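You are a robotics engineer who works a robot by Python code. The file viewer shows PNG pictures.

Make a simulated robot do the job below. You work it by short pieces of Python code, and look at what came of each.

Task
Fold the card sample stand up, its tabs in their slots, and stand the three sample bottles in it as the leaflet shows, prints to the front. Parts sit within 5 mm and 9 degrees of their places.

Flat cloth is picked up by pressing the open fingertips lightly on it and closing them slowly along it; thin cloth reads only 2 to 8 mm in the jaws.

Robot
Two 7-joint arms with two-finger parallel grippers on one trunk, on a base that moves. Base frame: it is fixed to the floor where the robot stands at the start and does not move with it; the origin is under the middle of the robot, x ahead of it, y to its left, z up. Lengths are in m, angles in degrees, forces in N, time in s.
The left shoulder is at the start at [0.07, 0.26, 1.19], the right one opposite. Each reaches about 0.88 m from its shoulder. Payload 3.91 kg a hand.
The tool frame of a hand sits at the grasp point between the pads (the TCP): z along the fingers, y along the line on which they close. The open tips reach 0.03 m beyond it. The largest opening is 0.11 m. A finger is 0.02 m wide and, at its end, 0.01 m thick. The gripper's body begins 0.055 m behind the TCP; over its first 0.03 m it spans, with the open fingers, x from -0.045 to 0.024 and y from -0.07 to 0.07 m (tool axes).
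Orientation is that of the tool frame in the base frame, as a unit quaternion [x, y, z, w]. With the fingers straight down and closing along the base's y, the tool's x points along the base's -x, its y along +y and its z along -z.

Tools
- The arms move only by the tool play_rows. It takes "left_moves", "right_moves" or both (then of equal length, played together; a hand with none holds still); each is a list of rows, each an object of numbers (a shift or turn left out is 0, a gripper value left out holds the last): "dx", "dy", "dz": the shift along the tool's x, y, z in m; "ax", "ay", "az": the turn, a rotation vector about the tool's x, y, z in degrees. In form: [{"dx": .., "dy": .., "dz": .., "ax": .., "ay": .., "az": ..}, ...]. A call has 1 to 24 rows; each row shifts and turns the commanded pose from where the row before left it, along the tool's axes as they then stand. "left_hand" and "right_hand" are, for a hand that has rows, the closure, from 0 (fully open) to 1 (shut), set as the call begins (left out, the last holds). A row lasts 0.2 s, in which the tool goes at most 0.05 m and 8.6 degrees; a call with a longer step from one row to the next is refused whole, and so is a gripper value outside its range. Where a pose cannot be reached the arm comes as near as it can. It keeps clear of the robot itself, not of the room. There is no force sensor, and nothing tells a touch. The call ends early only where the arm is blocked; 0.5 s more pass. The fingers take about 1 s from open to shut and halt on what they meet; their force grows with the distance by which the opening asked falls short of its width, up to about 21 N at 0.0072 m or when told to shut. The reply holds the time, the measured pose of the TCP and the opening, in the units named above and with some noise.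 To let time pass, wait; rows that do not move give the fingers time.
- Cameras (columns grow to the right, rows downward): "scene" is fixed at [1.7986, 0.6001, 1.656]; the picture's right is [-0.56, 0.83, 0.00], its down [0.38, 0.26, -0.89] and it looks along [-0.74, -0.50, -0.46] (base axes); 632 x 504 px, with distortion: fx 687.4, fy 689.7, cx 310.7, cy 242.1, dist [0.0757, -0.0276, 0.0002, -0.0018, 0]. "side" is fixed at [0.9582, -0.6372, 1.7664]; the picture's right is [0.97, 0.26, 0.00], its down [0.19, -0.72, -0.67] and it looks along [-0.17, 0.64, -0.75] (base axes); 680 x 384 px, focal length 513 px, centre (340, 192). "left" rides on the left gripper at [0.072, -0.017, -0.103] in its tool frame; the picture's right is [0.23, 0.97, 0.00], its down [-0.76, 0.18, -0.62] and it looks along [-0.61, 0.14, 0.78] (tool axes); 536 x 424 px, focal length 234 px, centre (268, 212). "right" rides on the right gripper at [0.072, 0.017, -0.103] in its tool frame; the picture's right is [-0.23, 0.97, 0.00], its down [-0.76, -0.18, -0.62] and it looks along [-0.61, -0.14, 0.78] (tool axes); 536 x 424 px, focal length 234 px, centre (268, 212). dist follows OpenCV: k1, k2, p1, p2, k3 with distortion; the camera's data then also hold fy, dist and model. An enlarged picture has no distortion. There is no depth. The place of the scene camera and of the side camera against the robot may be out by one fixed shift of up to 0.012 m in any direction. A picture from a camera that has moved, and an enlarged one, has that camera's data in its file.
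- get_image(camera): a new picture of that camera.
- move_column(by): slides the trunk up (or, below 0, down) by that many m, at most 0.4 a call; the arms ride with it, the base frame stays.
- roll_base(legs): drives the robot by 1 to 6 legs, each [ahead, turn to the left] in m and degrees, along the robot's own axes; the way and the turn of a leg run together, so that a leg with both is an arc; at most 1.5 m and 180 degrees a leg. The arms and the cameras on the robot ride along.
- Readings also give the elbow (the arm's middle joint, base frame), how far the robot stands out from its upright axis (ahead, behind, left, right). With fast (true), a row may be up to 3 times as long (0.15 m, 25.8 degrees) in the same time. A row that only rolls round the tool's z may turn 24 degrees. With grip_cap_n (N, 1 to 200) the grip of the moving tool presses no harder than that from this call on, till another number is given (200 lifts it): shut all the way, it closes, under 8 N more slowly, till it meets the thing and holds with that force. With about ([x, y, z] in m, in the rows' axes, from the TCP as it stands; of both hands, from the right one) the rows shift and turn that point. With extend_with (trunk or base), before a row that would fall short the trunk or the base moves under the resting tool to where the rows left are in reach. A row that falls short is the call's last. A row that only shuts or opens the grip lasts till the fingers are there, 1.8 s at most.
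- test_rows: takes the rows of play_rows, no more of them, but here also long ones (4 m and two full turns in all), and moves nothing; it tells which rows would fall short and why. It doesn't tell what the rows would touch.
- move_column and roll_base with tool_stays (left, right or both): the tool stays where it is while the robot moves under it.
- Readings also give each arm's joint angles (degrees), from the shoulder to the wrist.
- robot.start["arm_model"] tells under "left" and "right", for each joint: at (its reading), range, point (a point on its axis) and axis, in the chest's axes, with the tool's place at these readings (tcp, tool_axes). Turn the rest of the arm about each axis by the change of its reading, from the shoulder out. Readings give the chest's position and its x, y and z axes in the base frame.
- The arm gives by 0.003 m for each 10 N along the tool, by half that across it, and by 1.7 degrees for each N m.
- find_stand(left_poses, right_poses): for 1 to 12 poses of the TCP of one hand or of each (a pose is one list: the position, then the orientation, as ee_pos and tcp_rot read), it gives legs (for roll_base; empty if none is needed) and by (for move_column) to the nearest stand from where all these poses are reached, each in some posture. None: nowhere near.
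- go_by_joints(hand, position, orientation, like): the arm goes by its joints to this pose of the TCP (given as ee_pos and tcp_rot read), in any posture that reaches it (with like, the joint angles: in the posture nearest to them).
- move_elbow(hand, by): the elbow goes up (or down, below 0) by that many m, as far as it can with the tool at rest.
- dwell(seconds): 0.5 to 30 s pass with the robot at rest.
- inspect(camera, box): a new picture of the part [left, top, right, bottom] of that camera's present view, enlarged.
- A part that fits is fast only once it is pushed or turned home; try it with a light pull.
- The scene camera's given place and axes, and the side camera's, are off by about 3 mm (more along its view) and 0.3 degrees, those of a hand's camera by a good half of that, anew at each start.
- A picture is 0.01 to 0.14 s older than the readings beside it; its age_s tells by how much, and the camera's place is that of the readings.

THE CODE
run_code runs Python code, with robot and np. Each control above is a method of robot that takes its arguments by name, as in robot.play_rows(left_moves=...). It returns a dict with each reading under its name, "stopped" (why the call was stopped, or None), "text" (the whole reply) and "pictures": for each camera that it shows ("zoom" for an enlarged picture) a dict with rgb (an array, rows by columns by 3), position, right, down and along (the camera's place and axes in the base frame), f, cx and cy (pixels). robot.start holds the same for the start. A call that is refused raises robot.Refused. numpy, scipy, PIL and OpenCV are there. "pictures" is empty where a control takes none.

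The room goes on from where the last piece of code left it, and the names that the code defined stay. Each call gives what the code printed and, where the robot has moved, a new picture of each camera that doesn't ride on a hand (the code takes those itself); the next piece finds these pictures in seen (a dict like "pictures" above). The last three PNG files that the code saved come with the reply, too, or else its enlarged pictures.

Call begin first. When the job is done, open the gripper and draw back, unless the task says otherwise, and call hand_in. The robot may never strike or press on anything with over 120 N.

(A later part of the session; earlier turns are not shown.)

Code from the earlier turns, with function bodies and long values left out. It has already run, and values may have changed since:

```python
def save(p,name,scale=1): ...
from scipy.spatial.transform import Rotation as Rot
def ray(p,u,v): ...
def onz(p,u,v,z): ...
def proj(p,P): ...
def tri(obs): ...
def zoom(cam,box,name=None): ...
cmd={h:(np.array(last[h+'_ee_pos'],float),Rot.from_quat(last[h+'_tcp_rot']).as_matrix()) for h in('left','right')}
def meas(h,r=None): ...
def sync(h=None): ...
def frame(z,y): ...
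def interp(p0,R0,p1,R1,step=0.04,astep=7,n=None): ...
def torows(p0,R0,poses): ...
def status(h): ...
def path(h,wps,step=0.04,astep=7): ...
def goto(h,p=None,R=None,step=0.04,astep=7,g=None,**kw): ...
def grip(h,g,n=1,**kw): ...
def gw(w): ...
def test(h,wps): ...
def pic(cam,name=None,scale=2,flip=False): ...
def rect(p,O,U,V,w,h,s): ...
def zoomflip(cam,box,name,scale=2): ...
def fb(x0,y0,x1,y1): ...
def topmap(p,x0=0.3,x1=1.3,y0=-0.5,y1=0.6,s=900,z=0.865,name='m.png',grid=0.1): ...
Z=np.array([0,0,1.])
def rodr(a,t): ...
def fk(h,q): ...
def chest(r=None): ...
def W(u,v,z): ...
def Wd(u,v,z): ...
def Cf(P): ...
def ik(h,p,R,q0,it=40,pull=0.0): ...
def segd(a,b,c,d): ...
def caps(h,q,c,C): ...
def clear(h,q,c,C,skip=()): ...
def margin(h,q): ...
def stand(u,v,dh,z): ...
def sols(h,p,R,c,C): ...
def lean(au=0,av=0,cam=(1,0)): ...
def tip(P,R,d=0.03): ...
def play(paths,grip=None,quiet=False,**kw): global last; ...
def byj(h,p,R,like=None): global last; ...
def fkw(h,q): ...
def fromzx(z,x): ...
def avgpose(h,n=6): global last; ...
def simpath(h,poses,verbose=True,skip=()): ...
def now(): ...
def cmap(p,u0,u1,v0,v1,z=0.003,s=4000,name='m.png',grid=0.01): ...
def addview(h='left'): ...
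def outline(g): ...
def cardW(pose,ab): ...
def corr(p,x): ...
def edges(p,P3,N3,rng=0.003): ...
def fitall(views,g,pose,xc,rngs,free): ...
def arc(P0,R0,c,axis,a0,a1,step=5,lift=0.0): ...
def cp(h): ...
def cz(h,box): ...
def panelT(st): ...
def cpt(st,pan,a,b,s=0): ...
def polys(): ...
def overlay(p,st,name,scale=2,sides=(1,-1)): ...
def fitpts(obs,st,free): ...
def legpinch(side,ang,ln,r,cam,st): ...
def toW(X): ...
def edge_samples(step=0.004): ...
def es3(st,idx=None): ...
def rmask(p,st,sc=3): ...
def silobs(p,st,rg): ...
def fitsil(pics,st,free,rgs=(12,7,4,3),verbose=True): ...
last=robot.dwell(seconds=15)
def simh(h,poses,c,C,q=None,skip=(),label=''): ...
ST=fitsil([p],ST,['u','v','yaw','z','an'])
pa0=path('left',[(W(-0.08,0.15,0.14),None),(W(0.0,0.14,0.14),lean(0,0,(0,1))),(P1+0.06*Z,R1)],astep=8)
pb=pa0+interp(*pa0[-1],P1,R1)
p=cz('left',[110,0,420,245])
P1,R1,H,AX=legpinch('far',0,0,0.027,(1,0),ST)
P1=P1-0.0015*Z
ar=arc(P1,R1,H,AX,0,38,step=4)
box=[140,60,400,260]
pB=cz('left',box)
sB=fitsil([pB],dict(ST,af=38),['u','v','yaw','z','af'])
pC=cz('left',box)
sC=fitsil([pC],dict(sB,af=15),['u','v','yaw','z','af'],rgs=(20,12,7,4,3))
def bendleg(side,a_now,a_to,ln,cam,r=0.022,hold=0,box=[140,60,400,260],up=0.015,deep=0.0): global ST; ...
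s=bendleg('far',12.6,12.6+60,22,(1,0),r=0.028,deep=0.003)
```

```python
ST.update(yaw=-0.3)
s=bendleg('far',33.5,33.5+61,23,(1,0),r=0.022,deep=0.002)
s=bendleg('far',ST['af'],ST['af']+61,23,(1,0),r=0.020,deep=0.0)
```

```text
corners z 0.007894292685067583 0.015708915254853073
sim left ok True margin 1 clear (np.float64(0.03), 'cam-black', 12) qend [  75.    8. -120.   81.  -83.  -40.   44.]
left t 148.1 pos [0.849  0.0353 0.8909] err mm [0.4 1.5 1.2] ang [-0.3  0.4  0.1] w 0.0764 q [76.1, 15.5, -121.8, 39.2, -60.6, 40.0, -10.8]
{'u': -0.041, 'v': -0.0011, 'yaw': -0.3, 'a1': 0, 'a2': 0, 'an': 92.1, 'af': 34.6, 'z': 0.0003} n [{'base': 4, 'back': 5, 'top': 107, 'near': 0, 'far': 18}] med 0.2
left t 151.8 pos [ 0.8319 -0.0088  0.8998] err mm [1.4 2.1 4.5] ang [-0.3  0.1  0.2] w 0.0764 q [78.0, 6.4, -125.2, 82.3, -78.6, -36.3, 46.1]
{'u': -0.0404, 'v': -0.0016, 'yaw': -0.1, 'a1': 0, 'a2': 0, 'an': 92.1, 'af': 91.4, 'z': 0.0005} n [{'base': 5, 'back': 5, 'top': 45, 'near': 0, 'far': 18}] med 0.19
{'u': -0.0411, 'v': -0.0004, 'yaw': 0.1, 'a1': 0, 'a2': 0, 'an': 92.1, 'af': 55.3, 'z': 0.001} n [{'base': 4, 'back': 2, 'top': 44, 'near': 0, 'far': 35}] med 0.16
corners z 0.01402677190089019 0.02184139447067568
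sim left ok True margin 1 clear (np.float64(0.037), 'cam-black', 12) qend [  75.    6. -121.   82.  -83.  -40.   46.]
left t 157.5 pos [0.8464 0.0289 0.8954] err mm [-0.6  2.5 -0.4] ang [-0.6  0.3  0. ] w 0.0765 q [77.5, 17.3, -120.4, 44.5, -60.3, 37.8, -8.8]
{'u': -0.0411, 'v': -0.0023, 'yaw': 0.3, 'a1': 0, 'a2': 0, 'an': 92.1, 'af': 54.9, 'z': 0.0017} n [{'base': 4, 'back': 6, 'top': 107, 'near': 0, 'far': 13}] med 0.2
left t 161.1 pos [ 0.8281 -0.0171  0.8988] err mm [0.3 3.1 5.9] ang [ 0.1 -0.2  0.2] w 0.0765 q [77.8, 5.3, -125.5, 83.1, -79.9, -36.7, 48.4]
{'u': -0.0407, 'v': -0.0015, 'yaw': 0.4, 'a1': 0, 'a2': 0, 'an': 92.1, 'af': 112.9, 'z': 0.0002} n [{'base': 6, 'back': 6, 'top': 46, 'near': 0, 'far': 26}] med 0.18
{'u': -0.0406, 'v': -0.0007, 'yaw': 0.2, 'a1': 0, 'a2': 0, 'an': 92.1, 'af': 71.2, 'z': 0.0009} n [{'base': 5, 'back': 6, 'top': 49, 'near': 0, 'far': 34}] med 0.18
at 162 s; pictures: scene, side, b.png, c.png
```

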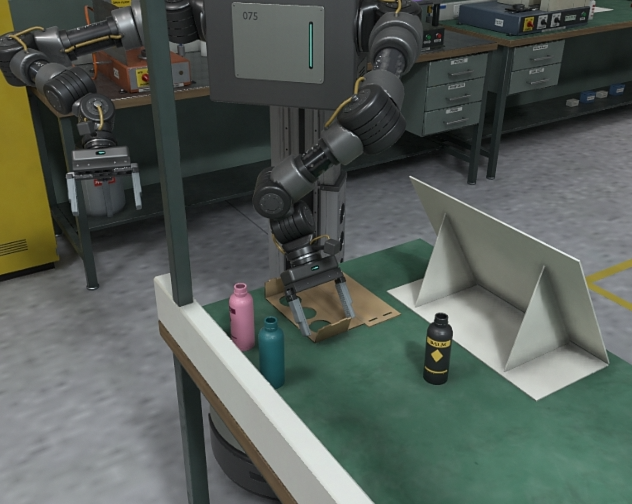

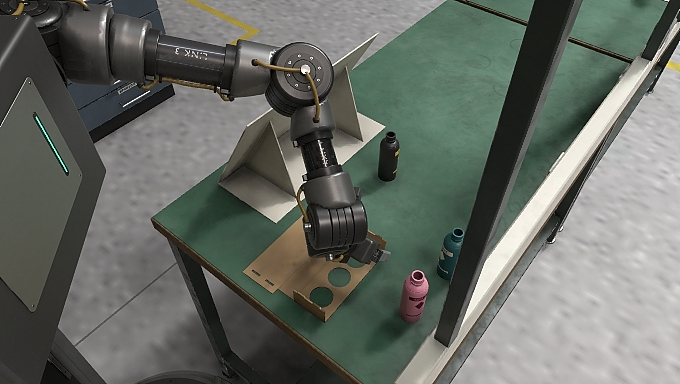

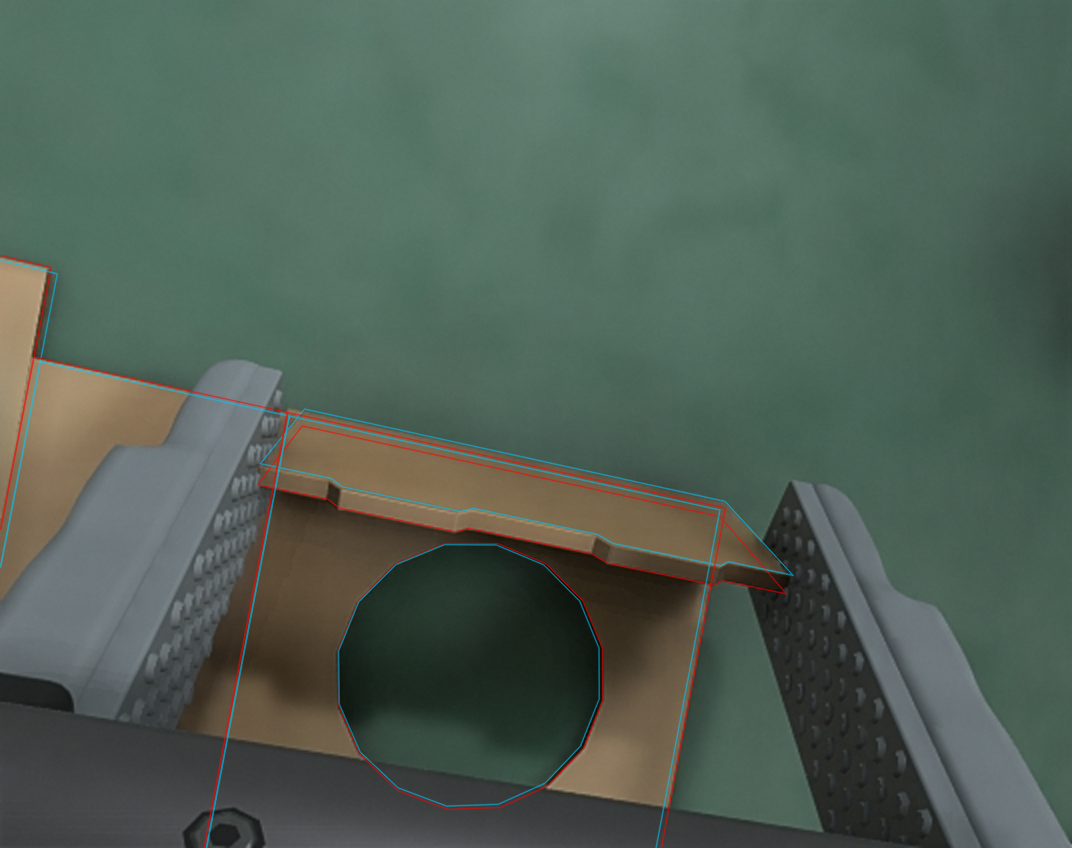

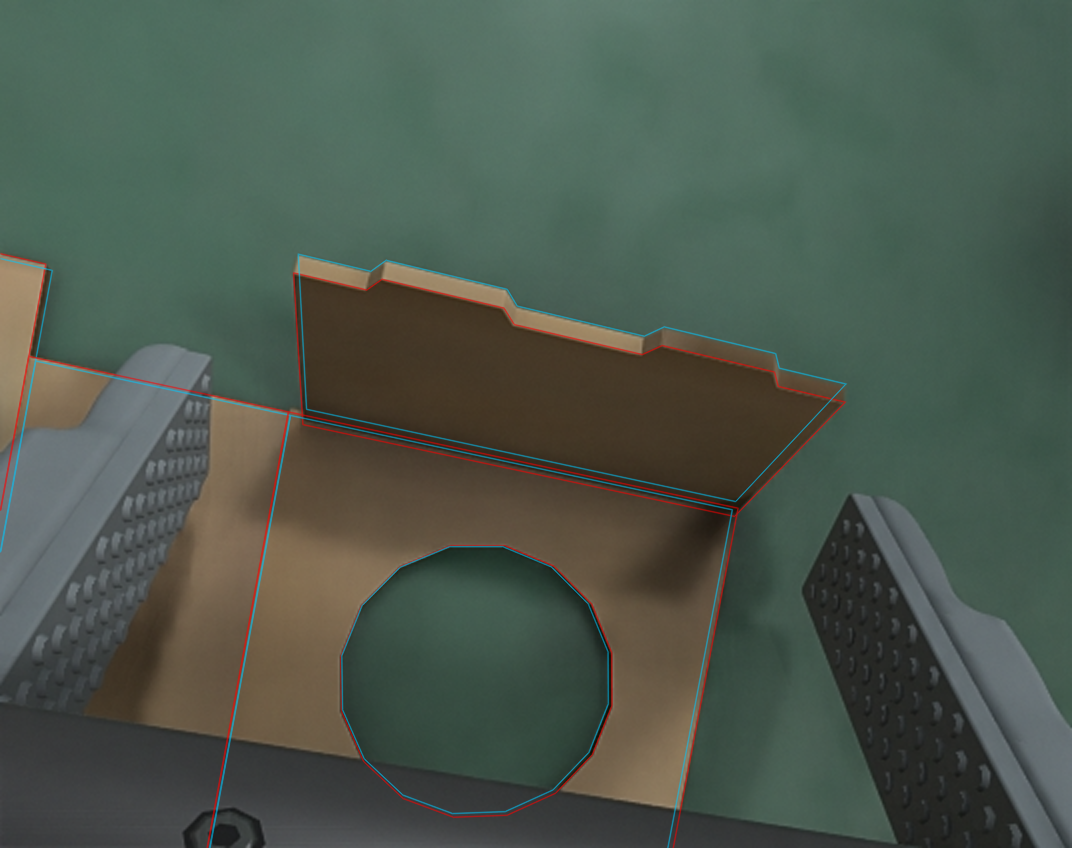

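```python
status('left');print(last['chest position'])
goto('left',cmd['left'][0]+0.015*Z);print(last['chest position'])
last=robot.dwell(seconds=1);status('left')
```

```text
left t 162.2 pos [ 0.8274 -0.0172  0.8955] err mm [-0.4  3.   2.6] ang [-0.7  0.6  0.3] w 0.0968 q [77.6, 5.5, -125.4, 82.7, -79.2, -36.0, 47.3]
[0.3868, -0.3989, 1.3578]
left t 163.0 pos [ 0.8286 -0.0184  0.9087] err mm [0.8 1.8 0.8] ang [-0.7  0.6  0.3] w 0.0968 q [81.0, 4.6, -128.3, 85.9, -78.7, -32.9, 50.3]
[0.3854, -0.3992, 1.3577]
left t 164.0 pos [ 0.8287 -0.0184  0.9085] err mm [0.9 1.8 0.6] ang [-0.7  0.6  0.3] w 0.0968 q [81.0, 4.6, -128.3, 85.8, -78.7, -32.9, 50.3]
at 164 s; pictures: scene, side
```

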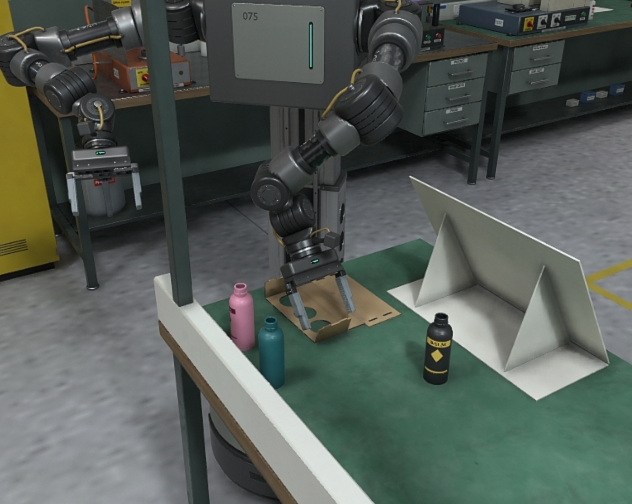

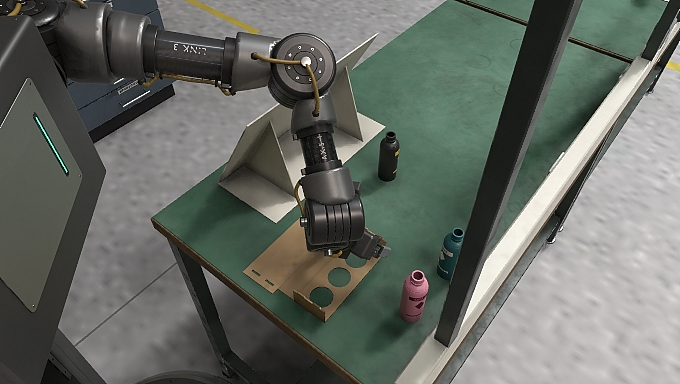

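```python
def rebias(h,dp,da):
    p,R=cmd[h];cmd[h]=(p+np.array(dp)*1e-3,Rot.from_rotvec(np.radians(da)).as_matrix()@R)
rebias('left',(0.4,1.9,1.0),(-0.45,0.35,0.2))
def bendleg(side,a_now,a_to,ln,cam,r=0.022,box=[140,60,400,260],up=0.015,deep=0.0):
    global ST
    P1,R1,H,AX=legpinch(side,a_now,ln,r,cam,ST);P1=P1+deep*R1[:,2]
    pa=path('left',[(cmd['left'][0]+up*Z,None),(P1+up*Z,R1),(P1,R1)],astep=6)
    ar=arc(P1,R1,H,AX,0,a_to-a_now,step=4)
    ok,wv=simpath('left',pa+ar);assert ok and wv[0]>0.012
    assert play({'left':pa},quiet=True)
    grip('left',1.0,n=3,grip_cap_n=16)
    assert 0.074<last['left_gripper_width']<0.079
    key='an' if side=='near' else 'af'
    pA=cz('left',box);sA=fitsil([pA],dict(ST,**{key:a_now}),['u','v','yaw','z',key])
    _,_,H,AX=legpinch(side,a_now,ln,r,cam,dict(sA,z=sA['z']-0.0007))
    pm=meas('left')[0];ar=arc(pm,R1,H,AX,0,a_to-a_now,step=4,lift=0.0005)
    assert play({'left':ar})
    pB=cz('left',box);sB=fitsil([pB],dict(ST,**{key:a_to}),['u','v','yaw','z',key]);overlay(pB,sB,'b.png')
    grip('left',gw(0.096),n=4)
    pC=cz('left',box);sC=fitsil([pC],dict(sB,**{key:0.76*a_to-15}),['u','v','yaw','z',key],rgs=(20,12,7,4,3));overlay(pC,sC,'c.png')
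    ST=dict(sC,z=0)
    return sC
s=bendleg('far',71,131,24,(1,0),r=0.020,up=0.005)
```

```text
sim left ok True margin 3 clear (np.float64(0.039), 'cam-black', 12) qend [  75.    7. -120.   82.  -81.  -39.   45.]
left t 168.4 pos [0.8456 0.023  0.8973] err mm [ 0.3  0.5 -0.8] ang [-0.1  0.2 -0. ] w 0.0764 q [78.3, 17.6, -122.7, 47.1, -57.4, 38.8, -5.5]
{'u': -0.0421, 'v': 0.0, 'yaw': -0.5, 'a1': 0, 'a2': 0, 'an': 92.1, 'af': 70.9, 'z': 0.0004} n [{'base': 3, 'back': 9, 'top': 118, 'near': 0, 'far': 26}] med 0.21
left t 171.9 pos [ 0.8271 -0.0226  0.8924] err mm [-0.3 -0.1  1.2] ang [0.1 0.1 0.1] w 0.0763 q [78.1, 5.0, -126.4, 82.7, -77.7, -34.2, 46.9]
{'u': -0.0392, 'v': 0.0002, 'yaw': -0.1, 'a1': 0, 'a2': 0, 'an': 92.1, 'af': 131.6, 'z': 0.0019} n [{'base': 5, 'back': 8, 'top': 32, 'near': 0, 'far': 34}] med 0.19
left t 173.2 pos [ 0.8273 -0.0225  0.8922] err mm [-0.1  0.   1. ] ang [ 0.2 -0.  -0.1] w 0.0964 q [78.1, 4.9, -126.4, 82.5, -77.7, -34.2, 46.8]
{'u': -0.0402, 'v': 0.0006, 'yaw': -0.3, 'a1': 0, 'a2': 0, 'an': 92.1, 'af': 85.8, 'z': 0.002} n [{'base': 5, 'back': 7, 'top': 52, 'near': 0, 'far': 33}] med 0.24
at 173 s; pictures: scene, side, b.png, c.png
```

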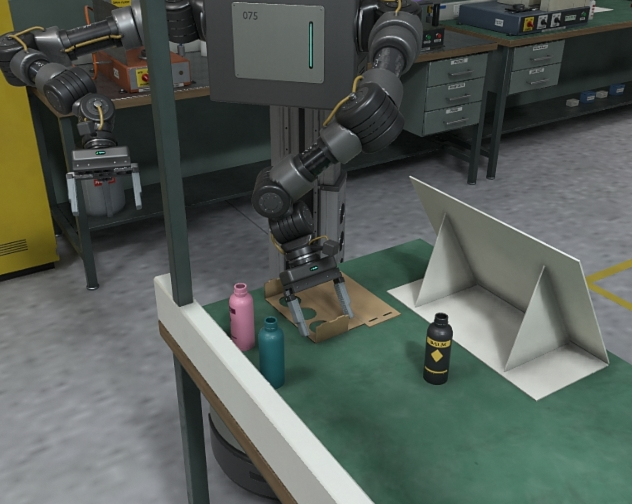

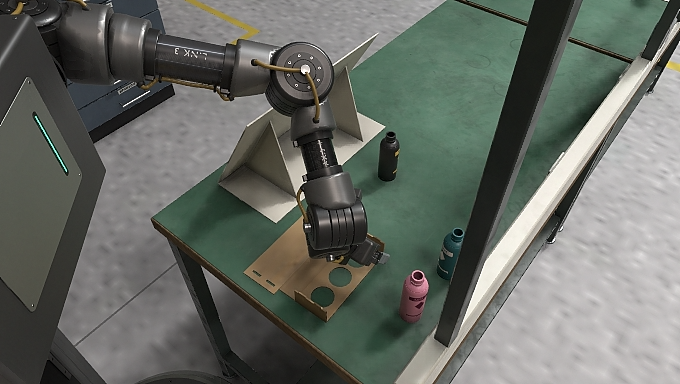

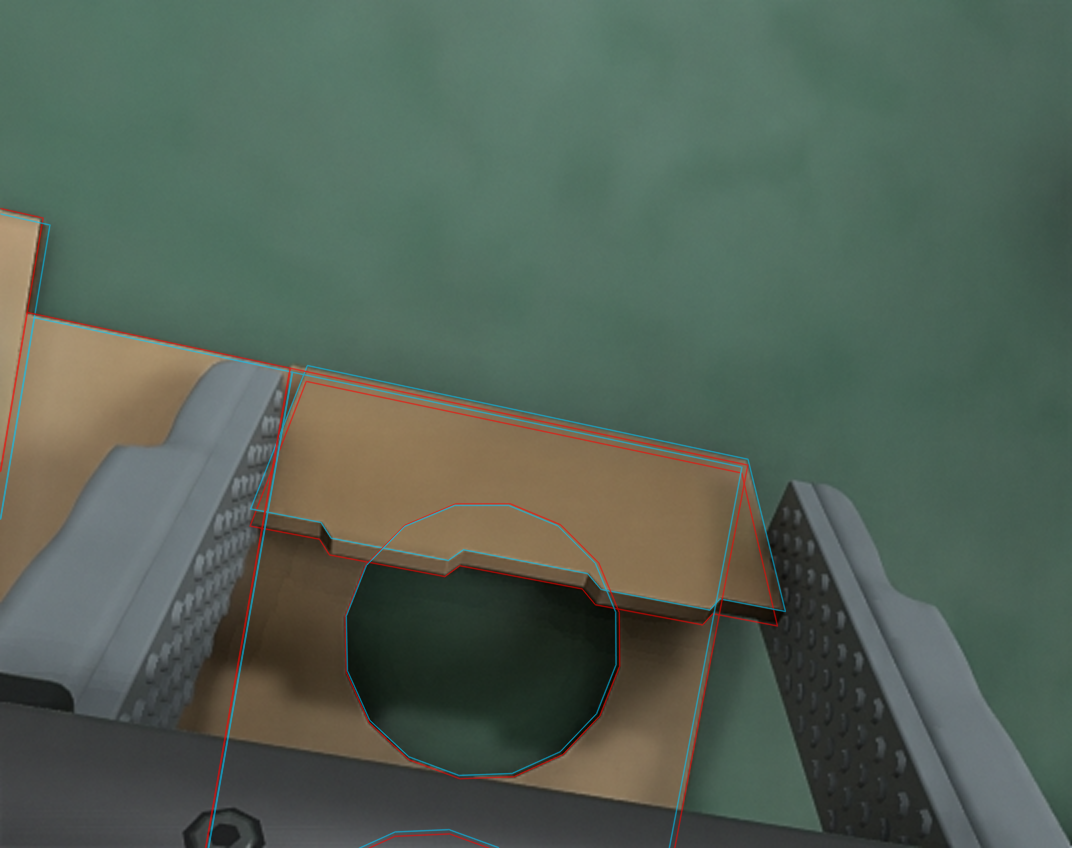

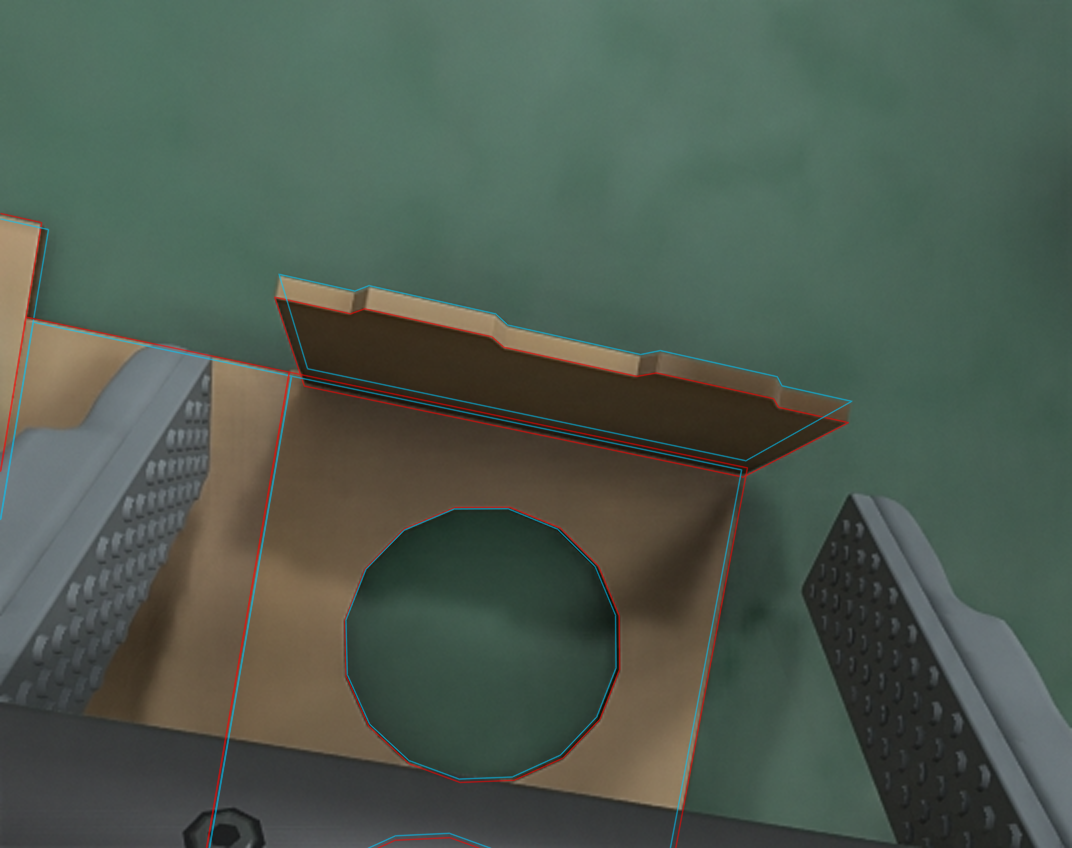

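```python
s=bendleg('far',85.5,135.5,16,(1,0),r=0.022,up=0.01)
pa=path('left',[(cmd['left'][0]+0.05*Z,None),(W(0.057,0.14,0.10),lean(0,0,(1,0))),(W(0.07,0.17,0.10),lean(0,0,(0,-1)))],astep=8)
ok,wv=simpath('left',pa)
```

```text
sim left ok True margin 4 clear (np.float64(0.053), 'body-pink', 22) qend [  76.    8. -120.   83.  -80.  -37.   44.]
left t 177.5 pos [0.8415 0.0183 0.9051] err mm [-1.5  2.3  2.5] ang [-0.1 -0.1  0. ] w 0.0764 q [79.5, 22.2, -115.8, 60.5, -59.0, 21.5, 0.6]
{'u': -0.0406, 'v': 0.0002, 'yaw': -0.4, 'a1': 0, 'a2': 0, 'an': 92.1, 'af': 85.4, 'z': 0.0009} n [{'base': 4, 'back': 10, 'top': 82, 'near': 0, 'far': 30}] med 0.17
left t 180.6 pos [ 0.8245 -0.0217  0.8959] err mm [-0.3  1.7  0.3] ang [ 0.1  0.1 -0.1] w 0.0764 q [78.9, 6.6, -125.1, 84.8, -77.3, -33.5, 46.5]
{'u': -0.0395, 'v': -0.0018, 'yaw': -0.5, 'a1': 0, 'a2': 0, 'an': 92.1, 'af': 136.5, 'z': 0.0039} n [{'base': 5, 'back': 10, 'top': 30, 'near': 0, 'far': 35}] med 0.17
left t 182.1 pos [ 0.8249 -0.0209  0.8956] err mm [0.1 2.5 0. ] ang [0.2 0.2 0.1] w 0.0966 q [78.9, 6.7, -125.1, 84.8, -77.3, -33.5, 46.5]
{'u': -0.0406, 'v': -0.0018, 'yaw': -0.2, 'a1': 0, 'a2': 0, 'an': 92.1, 'af': 94.3, 'z': 0.0004} n [{'base': 5, 'back': 9, 'top': 61, 'near': 0, 'far': 28}] med 0.22
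sim left ok True margin 2 clear (np.float64(0.058), 'body-pink', 0) qend [  80.   26. -103.   77.  -72.   -5.   99.]
at 182 s; pictures: scene, side, b.png, c.png
```

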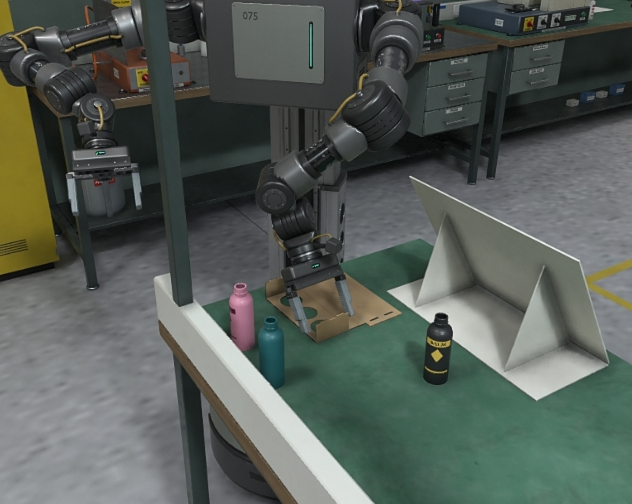

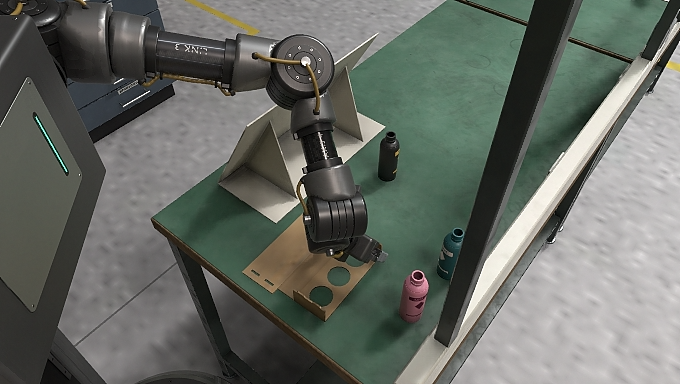

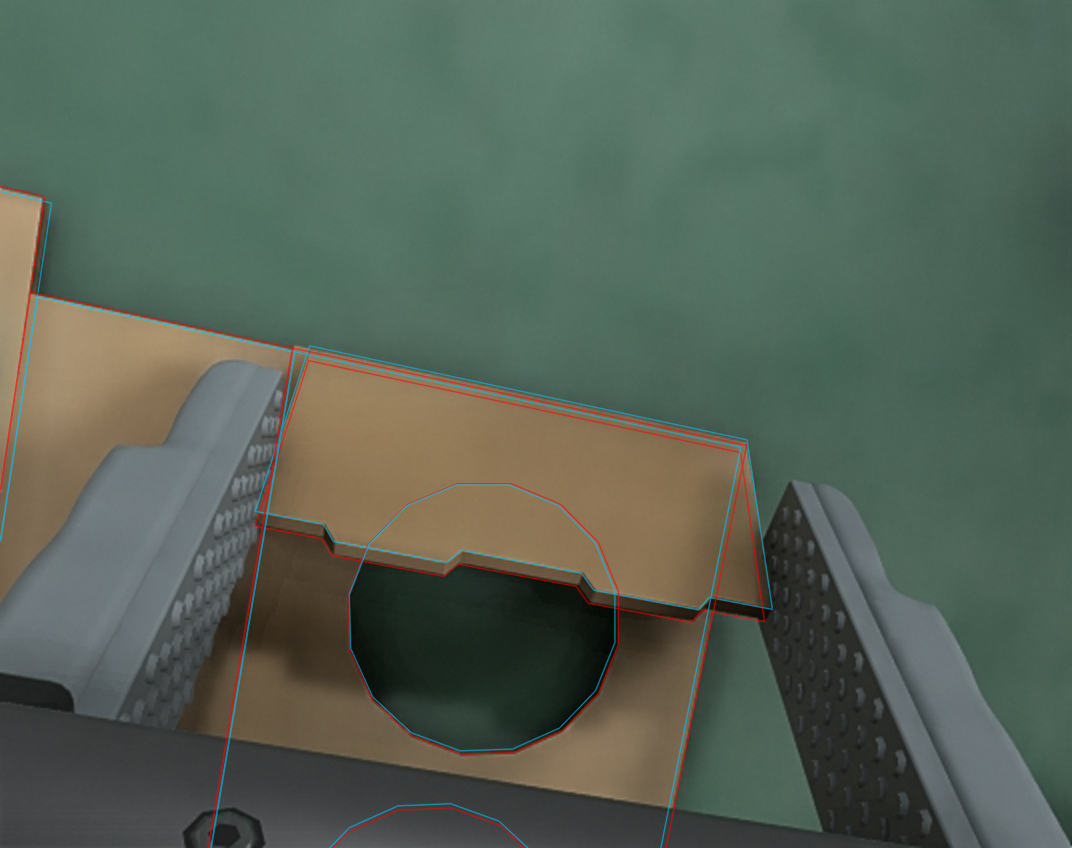

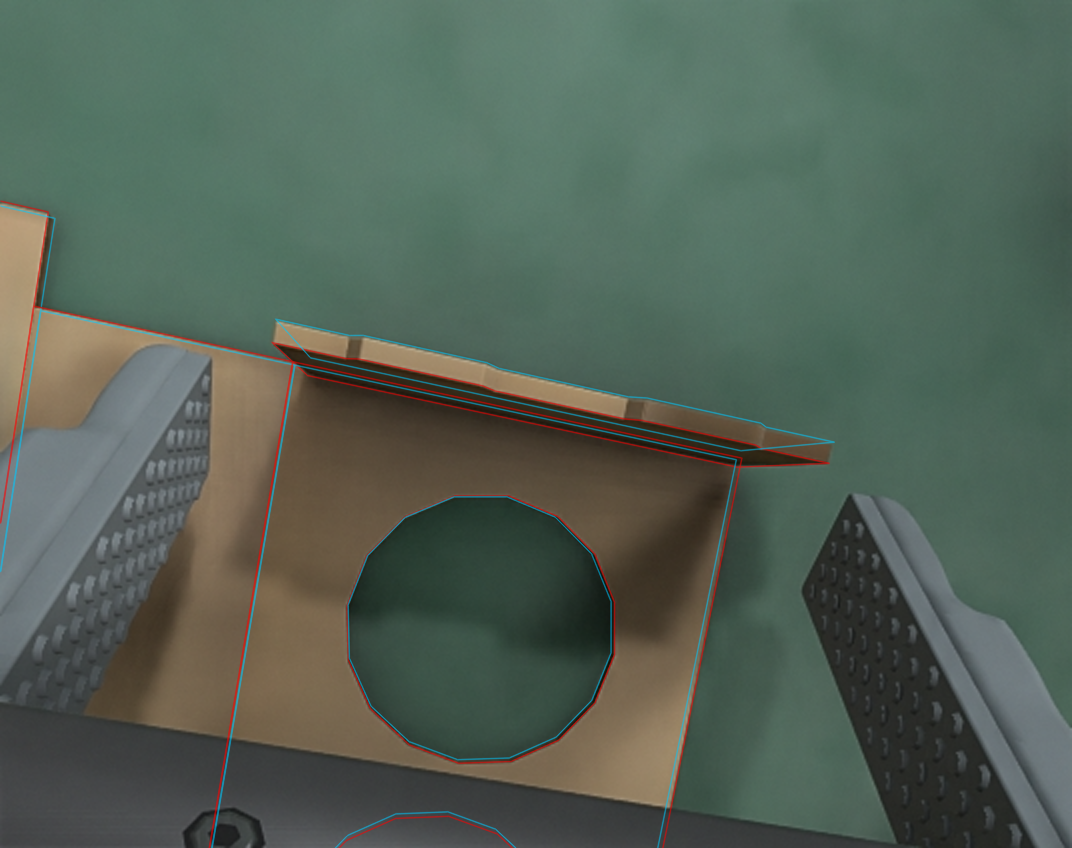

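```python
def bendleg(side,a_now,a_to,ln,cam,r=0.022,box=[140,60,400,260],up=0.015,deep=0.0,guess=None):
    global ST
    P1,R1,H,AX=legpinch(side,a_now,ln,r,cam,ST);P1=P1+deep*R1[:,2]
    pa=path('left',[(cmd['left'][0]+up*Z,None),(P1+up*Z,R1),(P1,R1)],astep=6)
    ar=arc(P1,R1,H,AX,0,a_to-a_now,step=4)
    ok,wv=simpath('left',pa+ar);assert ok and wv[0]>0.012
    assert play({'left':pa},quiet=True)
    grip('left',1.0,n=3,grip_cap_n=16,quiet=True)
    assert 0.074<last['left_gripper_width']<0.079
    key='an' if side=='near' else 'af'
    pA=cz('left',box);sA=fitsil([pA],dict(ST,**{key:a_now}),['u','v','yaw','z',key])
    _,_,H,AX=legpinch(side,a_now,ln,r,cam,dict(sA,z=sA['z']-0.0007))
    pm=meas('left')[0];ar=arc(pm,R1,H,AX,0,a_to-sA[key],step=4,lift=0.0003)
    assert play({'left':ar},quiet=True)
    pB=cz('left',box);sB=fitsil([pB],dict(ST,**{key:a_to}),['u','v','yaw','z',key]);overlay(pB,sB,'b.png')
    grip('left',gw(0.096),n=4,quiet=True)
    pC=cz('left',box);sC=fitsil([pC],dict(sB,**{key:guess or 0.76*a_to-15}),['u','v','yaw','z',key],rgs=(20,12,7,4,3));overlay(pC,sC,'c.png')
    ST=dict(sC,z=0)
    return sC
s=bendleg('far',94,84,-25,(1,0),r=0.022,up=0.005,guess=91)
```

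```text
sim left ok True margin 6 clear (np.float64(0.055), 'body-pink', 1) qend [  80.   19. -116.   83.  -66.  -20.   24.]
{'u': -0.0407, 'v': -0.0019, 'yaw': -0.1, 'a1': 0, 'a2': 0, 'an': 92.1, 'af': 94.2, 'z': 0.0009} n [{'base': 6, 'back': 12, 'top': 43, 'near': 0, 'far': 26}] med 0.3
{'u': -0.0391, 'v': -0.0052, 'yaw': -0.2, 'a1': 0, 'a2': 0, 'an': 92.1, 'af': 83.7, 'z': 0.0023} n [{'base': 5, 'back': 6, 'top': 51, 'near': 0, 'far': 27}] med 0.24
{'u': -0.0393, 'v': -0.0047, 'yaw': -0.2, 'a1': 0, 'a2': 0, 'an': 92.1, 'af': 83.5, 'z': 0.0013} n [{'base': 5, 'back': 5, 'top': 50, 'near': 0, 'far': 32}] med 0.2
at 188 s; pictures: scene, side, b.png, c.png
```

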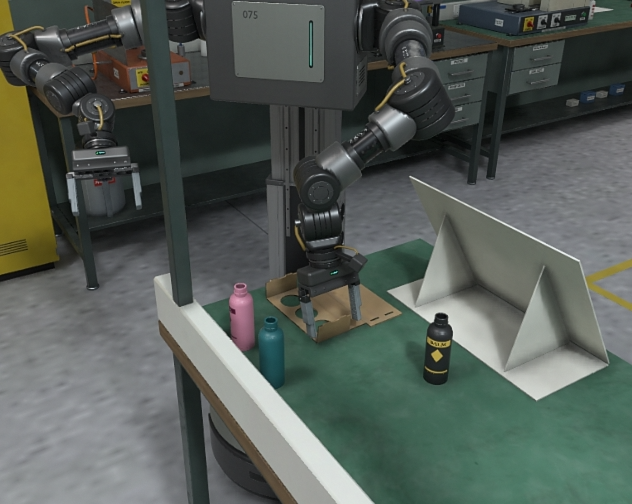

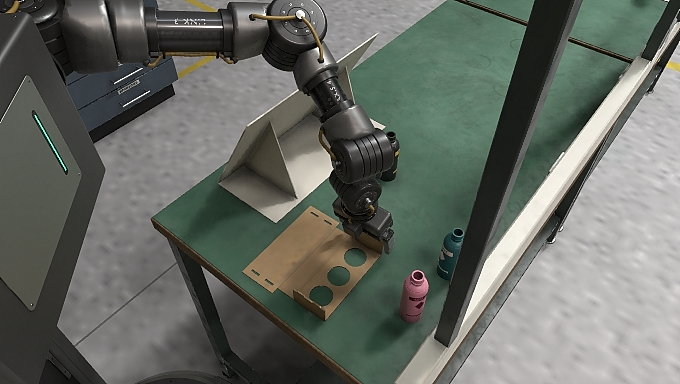

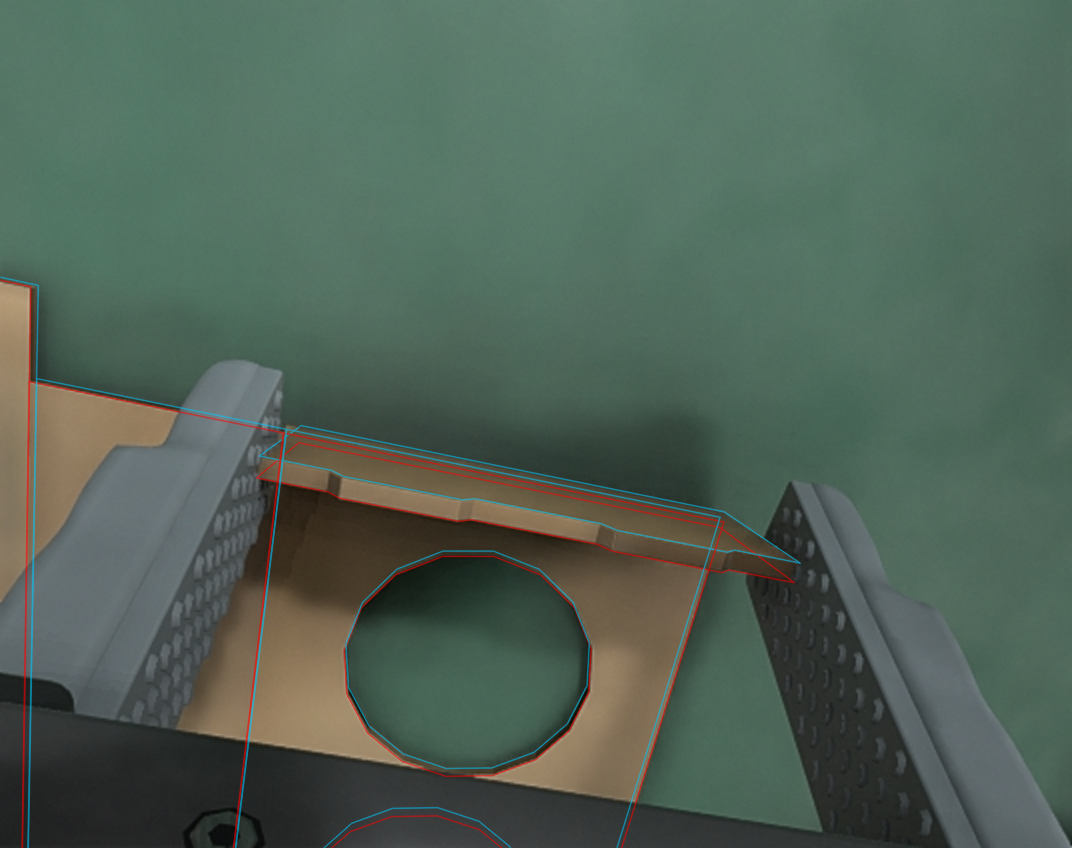

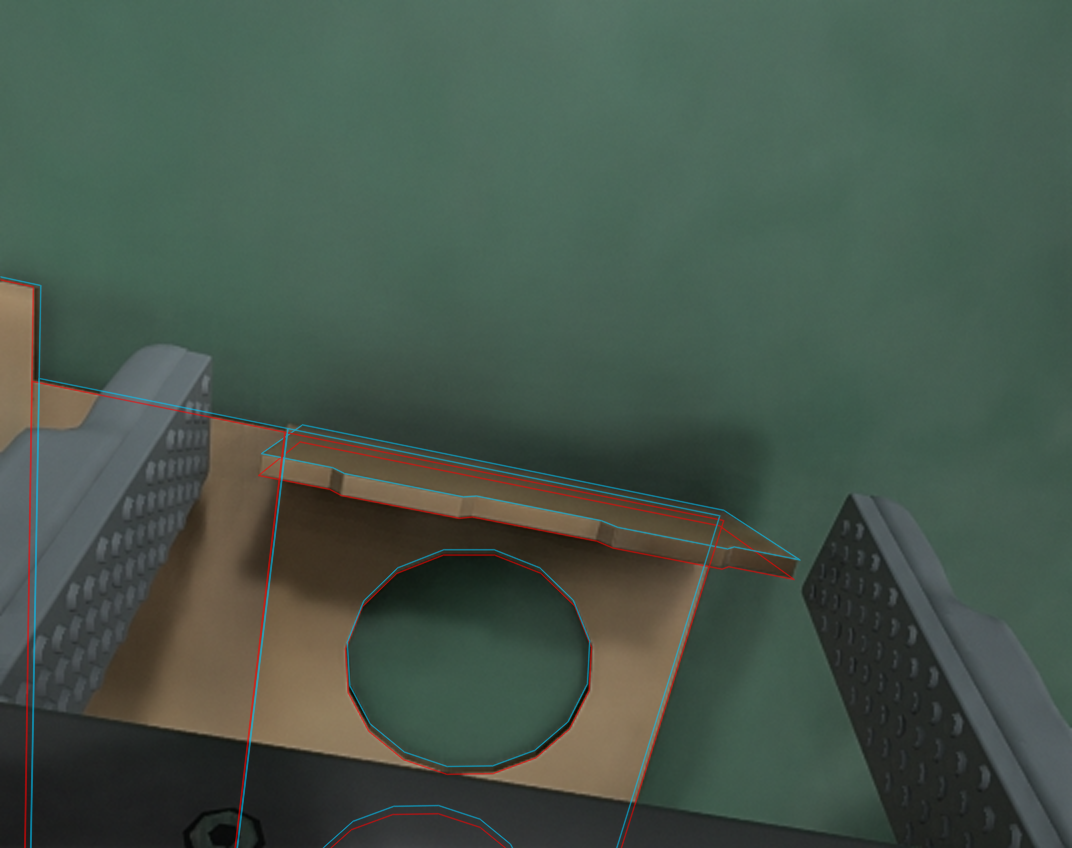

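```python
s=bendleg('far',83.6,90,-15,(1,0),r=0.022,up=0.0,guess=90)
pa=path('left',[(cmd['left'][0]+0.05*Z,None),(W(0.04,0.15,0.105),lean(0,0,(1,0))),(W(0.07,0.19,0.10),lean(0,0,(0,-1)))],astep=8)
ok,wv=simpath('left',pa);assert ok and wv[0]>0.02
play({'left':pa})
p=cz('left',[150,0,390,190]);s=fitsil([p],ST,['u','v','yaw','z','af']);overlay(p,s,'a.png')
```

```text
sim left ok True margin 15 clear (np.float64(0.061), 'body-pink', 4) qend [  79.   17. -118.   84.  -69.  -26.   29.]
{'u': -0.0417, 'v': -0.0054, 'yaw': -0.6, 'a1': 0, 'a2': 0, 'an': 92.1, 'af': 83.5, 'z': 0.0016} n [{'base': 5, 'back': 6, 'top': 46, 'near': 0, 'far': 27}] med 0.17
{'u': -0.0401, 'v': -0.0036, 'yaw': -0.6, 'a1': 0, 'a2': 0, 'an': 92.1, 'af': 89.9, 'z': 0.0036} n [{'base': 5, 'back': 5, 'top': 48, 'near': 0, 'far': 27}] med 0.18
{'u': -0.0399, 'v': -0.0043, 'yaw': -0.6, 'a1': 0, 'a2': 0, 'an': 92.1, 'af': 89.2, 'z': 0.0014} n [{'base': 7, 'back': 5, 'top': 46, 'near': 0, 'far': 32}] med 0.18
sim left ok True margin 11 clear (np.float64(0.067), 'body-pink', 0) qend [  80.   22. -102.   71.  -72.   -3.   97.]
left t 196.1 pos [0.8635 0.0114 0.9521] err mm [-0.6  1.8  1.8] ang [-0.   0.4  0. ] w 0.0964 q [79.0, 22.7, -99.0, 69.8, -74.4, -4.8, 95.4]
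{'u': -0.0413, 'v': -0.0048, 'yaw': -0.6, 'a1': 0, 'a2': 0, 'an': 92.1, 'af': 89.2, 'z': -0.0001} n [{'base': 0, 'back': 8, 'top': 71, 'near': 0, 'far': 32}] med 0.2
at 196 s; pictures: scene, side, b.png, c.png, a.png
```

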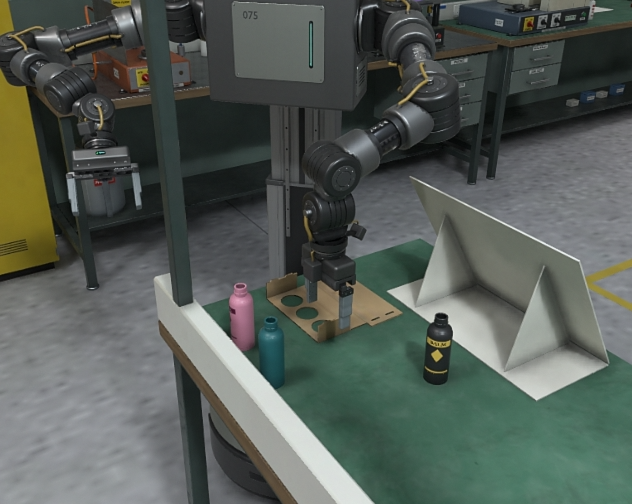

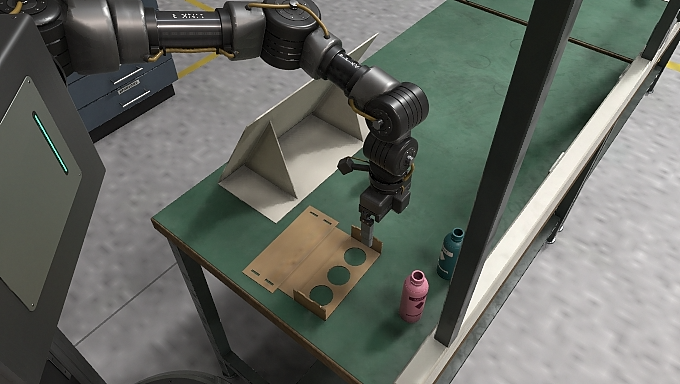

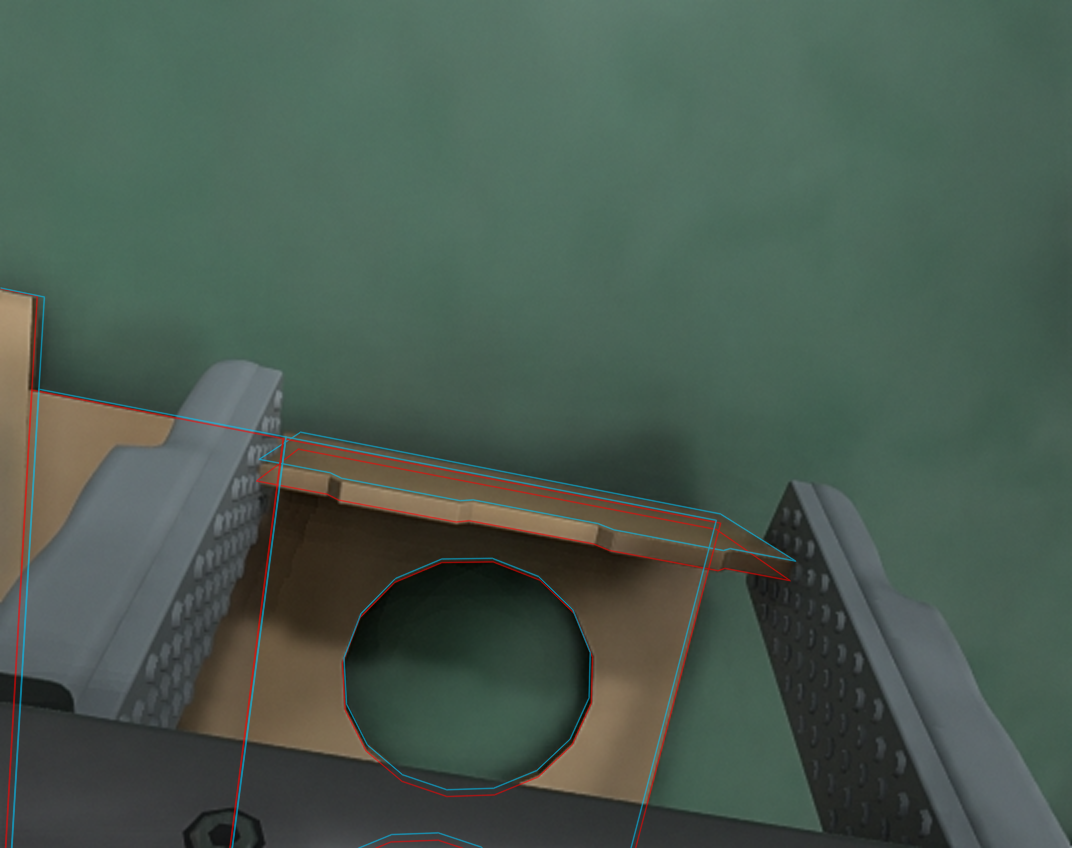

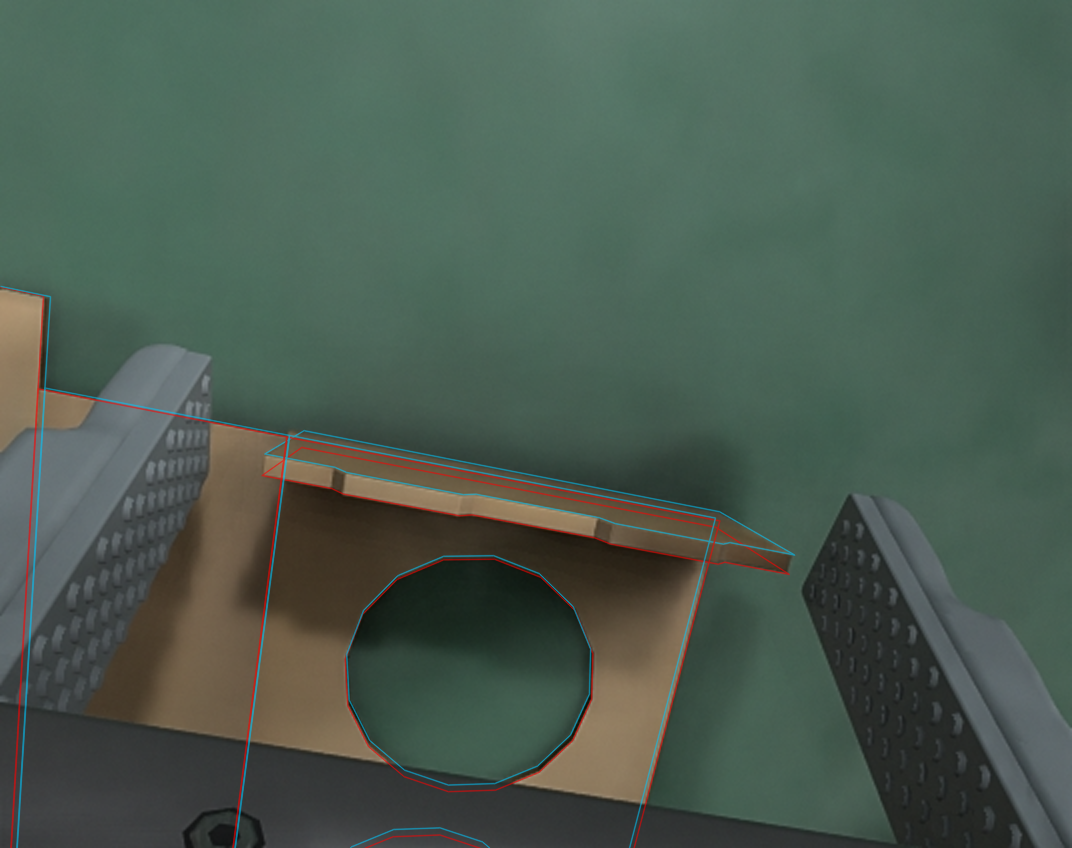

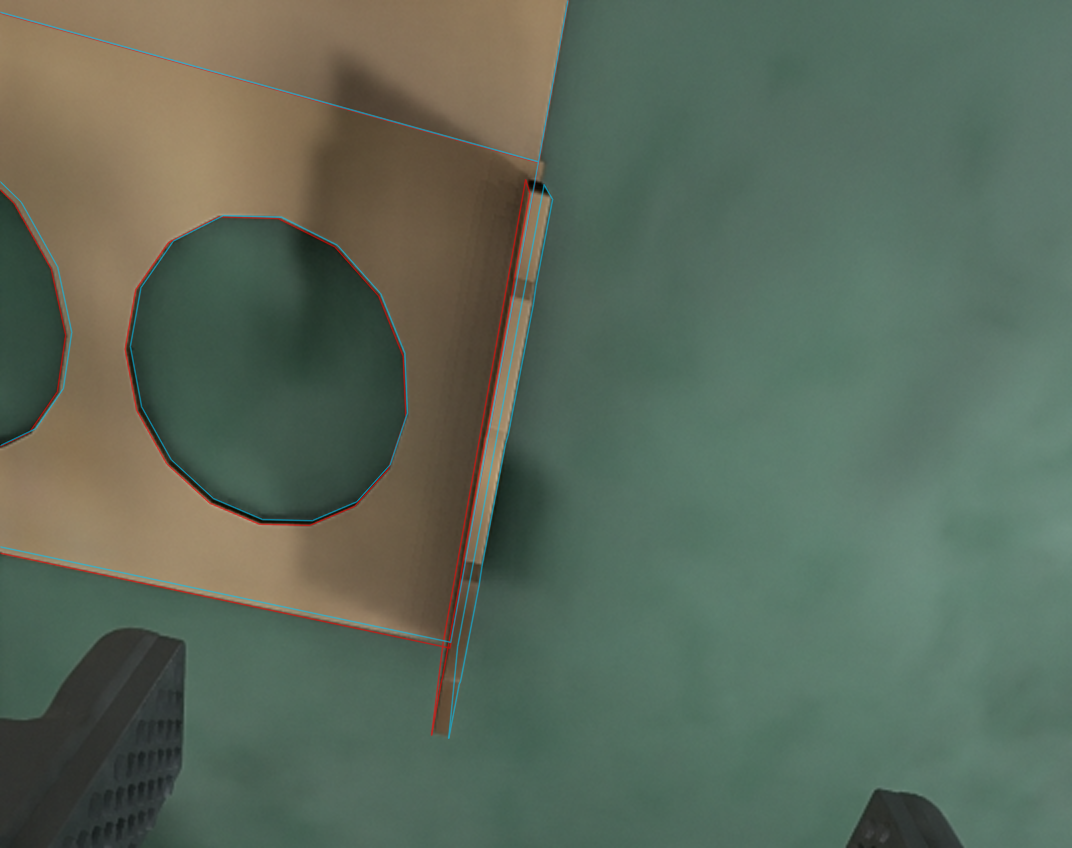

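```python
ST.update(u=-0.0407,v=-0.0046,yaw=-0.6,af=89.2)
goto('left',W(0.05,0.165,0.10),lean(0,0,(1,0)),quiet=True)
s=bendleg('far',89.2,90.6,-10,(1,0),r=0.022,up=0.01,guess=90)
pa=path('left',[(cmd['left'][0]+0.05*Z,None),(W(0.04,0.15,0.105),lean(0,0,(1,0))),(W(0.073,0.19,0.10),lean(0,0,(0,-1)))],astep=8)
play({'left':pa})
p=cz('left',[150,0,390,190]);s=fitsil([p],ST,['u','v','yaw','z','af']);overlay(p,s,'a.png');ST=dict(s,z=0)
```

```text
sim left ok True margin 19 clear (np.float64(0.068), 'body-pink', 4) qend [  81.   21. -116.   83.  -64.  -15.   22.]
{'u': -0.0398, 'v': -0.0067, 'yaw': -1.0, 'a1': 0, 'a2': 0, 'an': 92.1, 'af': 89.6, 'z': 0.0008} n [{'base': 5, 'back': 6, 'top': 46, 'near': 0, 'far': 30}] med 0.19
{'u': -0.0388, 'v': -0.0068, 'yaw': -1.0, 'a1': 0, 'a2': 0, 'an': 92.1, 'af': 90.6, 'z': 0.0021} n [{'base': 5, 'back': 6, 'top': 46, 'near': 0, 'far': 30}] med 0.26
{'u': -0.0382, 'v': -0.0067, 'yaw': -0.9, 'a1': 0, 'a2': 0, 'an': 92.1, 'af': 90.0, 'z': 0.0002} n [{'base': 5, 'back': 6, 'top': 49, 'near': 0, 'far': 35}] med 0.21
left t 207.4 pos [0.8658 0.0136 0.9527] err mm [0.6 1.2 2.4] ang [ 0.   0.1 -0.1] w 0.0964 q [79.5, 22.7, -100.5, 69.6, -73.2, -4.0, 95.4]
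{'u': -0.0389, 'v': -0.0055, 'yaw': -0.7, 'a1': 0, 'a2': 0, 'an': 92.1, 'af': 89.6, 'z': 0.0007} n [{'base': 0, 'back': 8, 'top': 71, 'near': 0, 'far': 32}] med 0.22
at 207 s; pictures: scene, side, b.png, c.png, a.png
```

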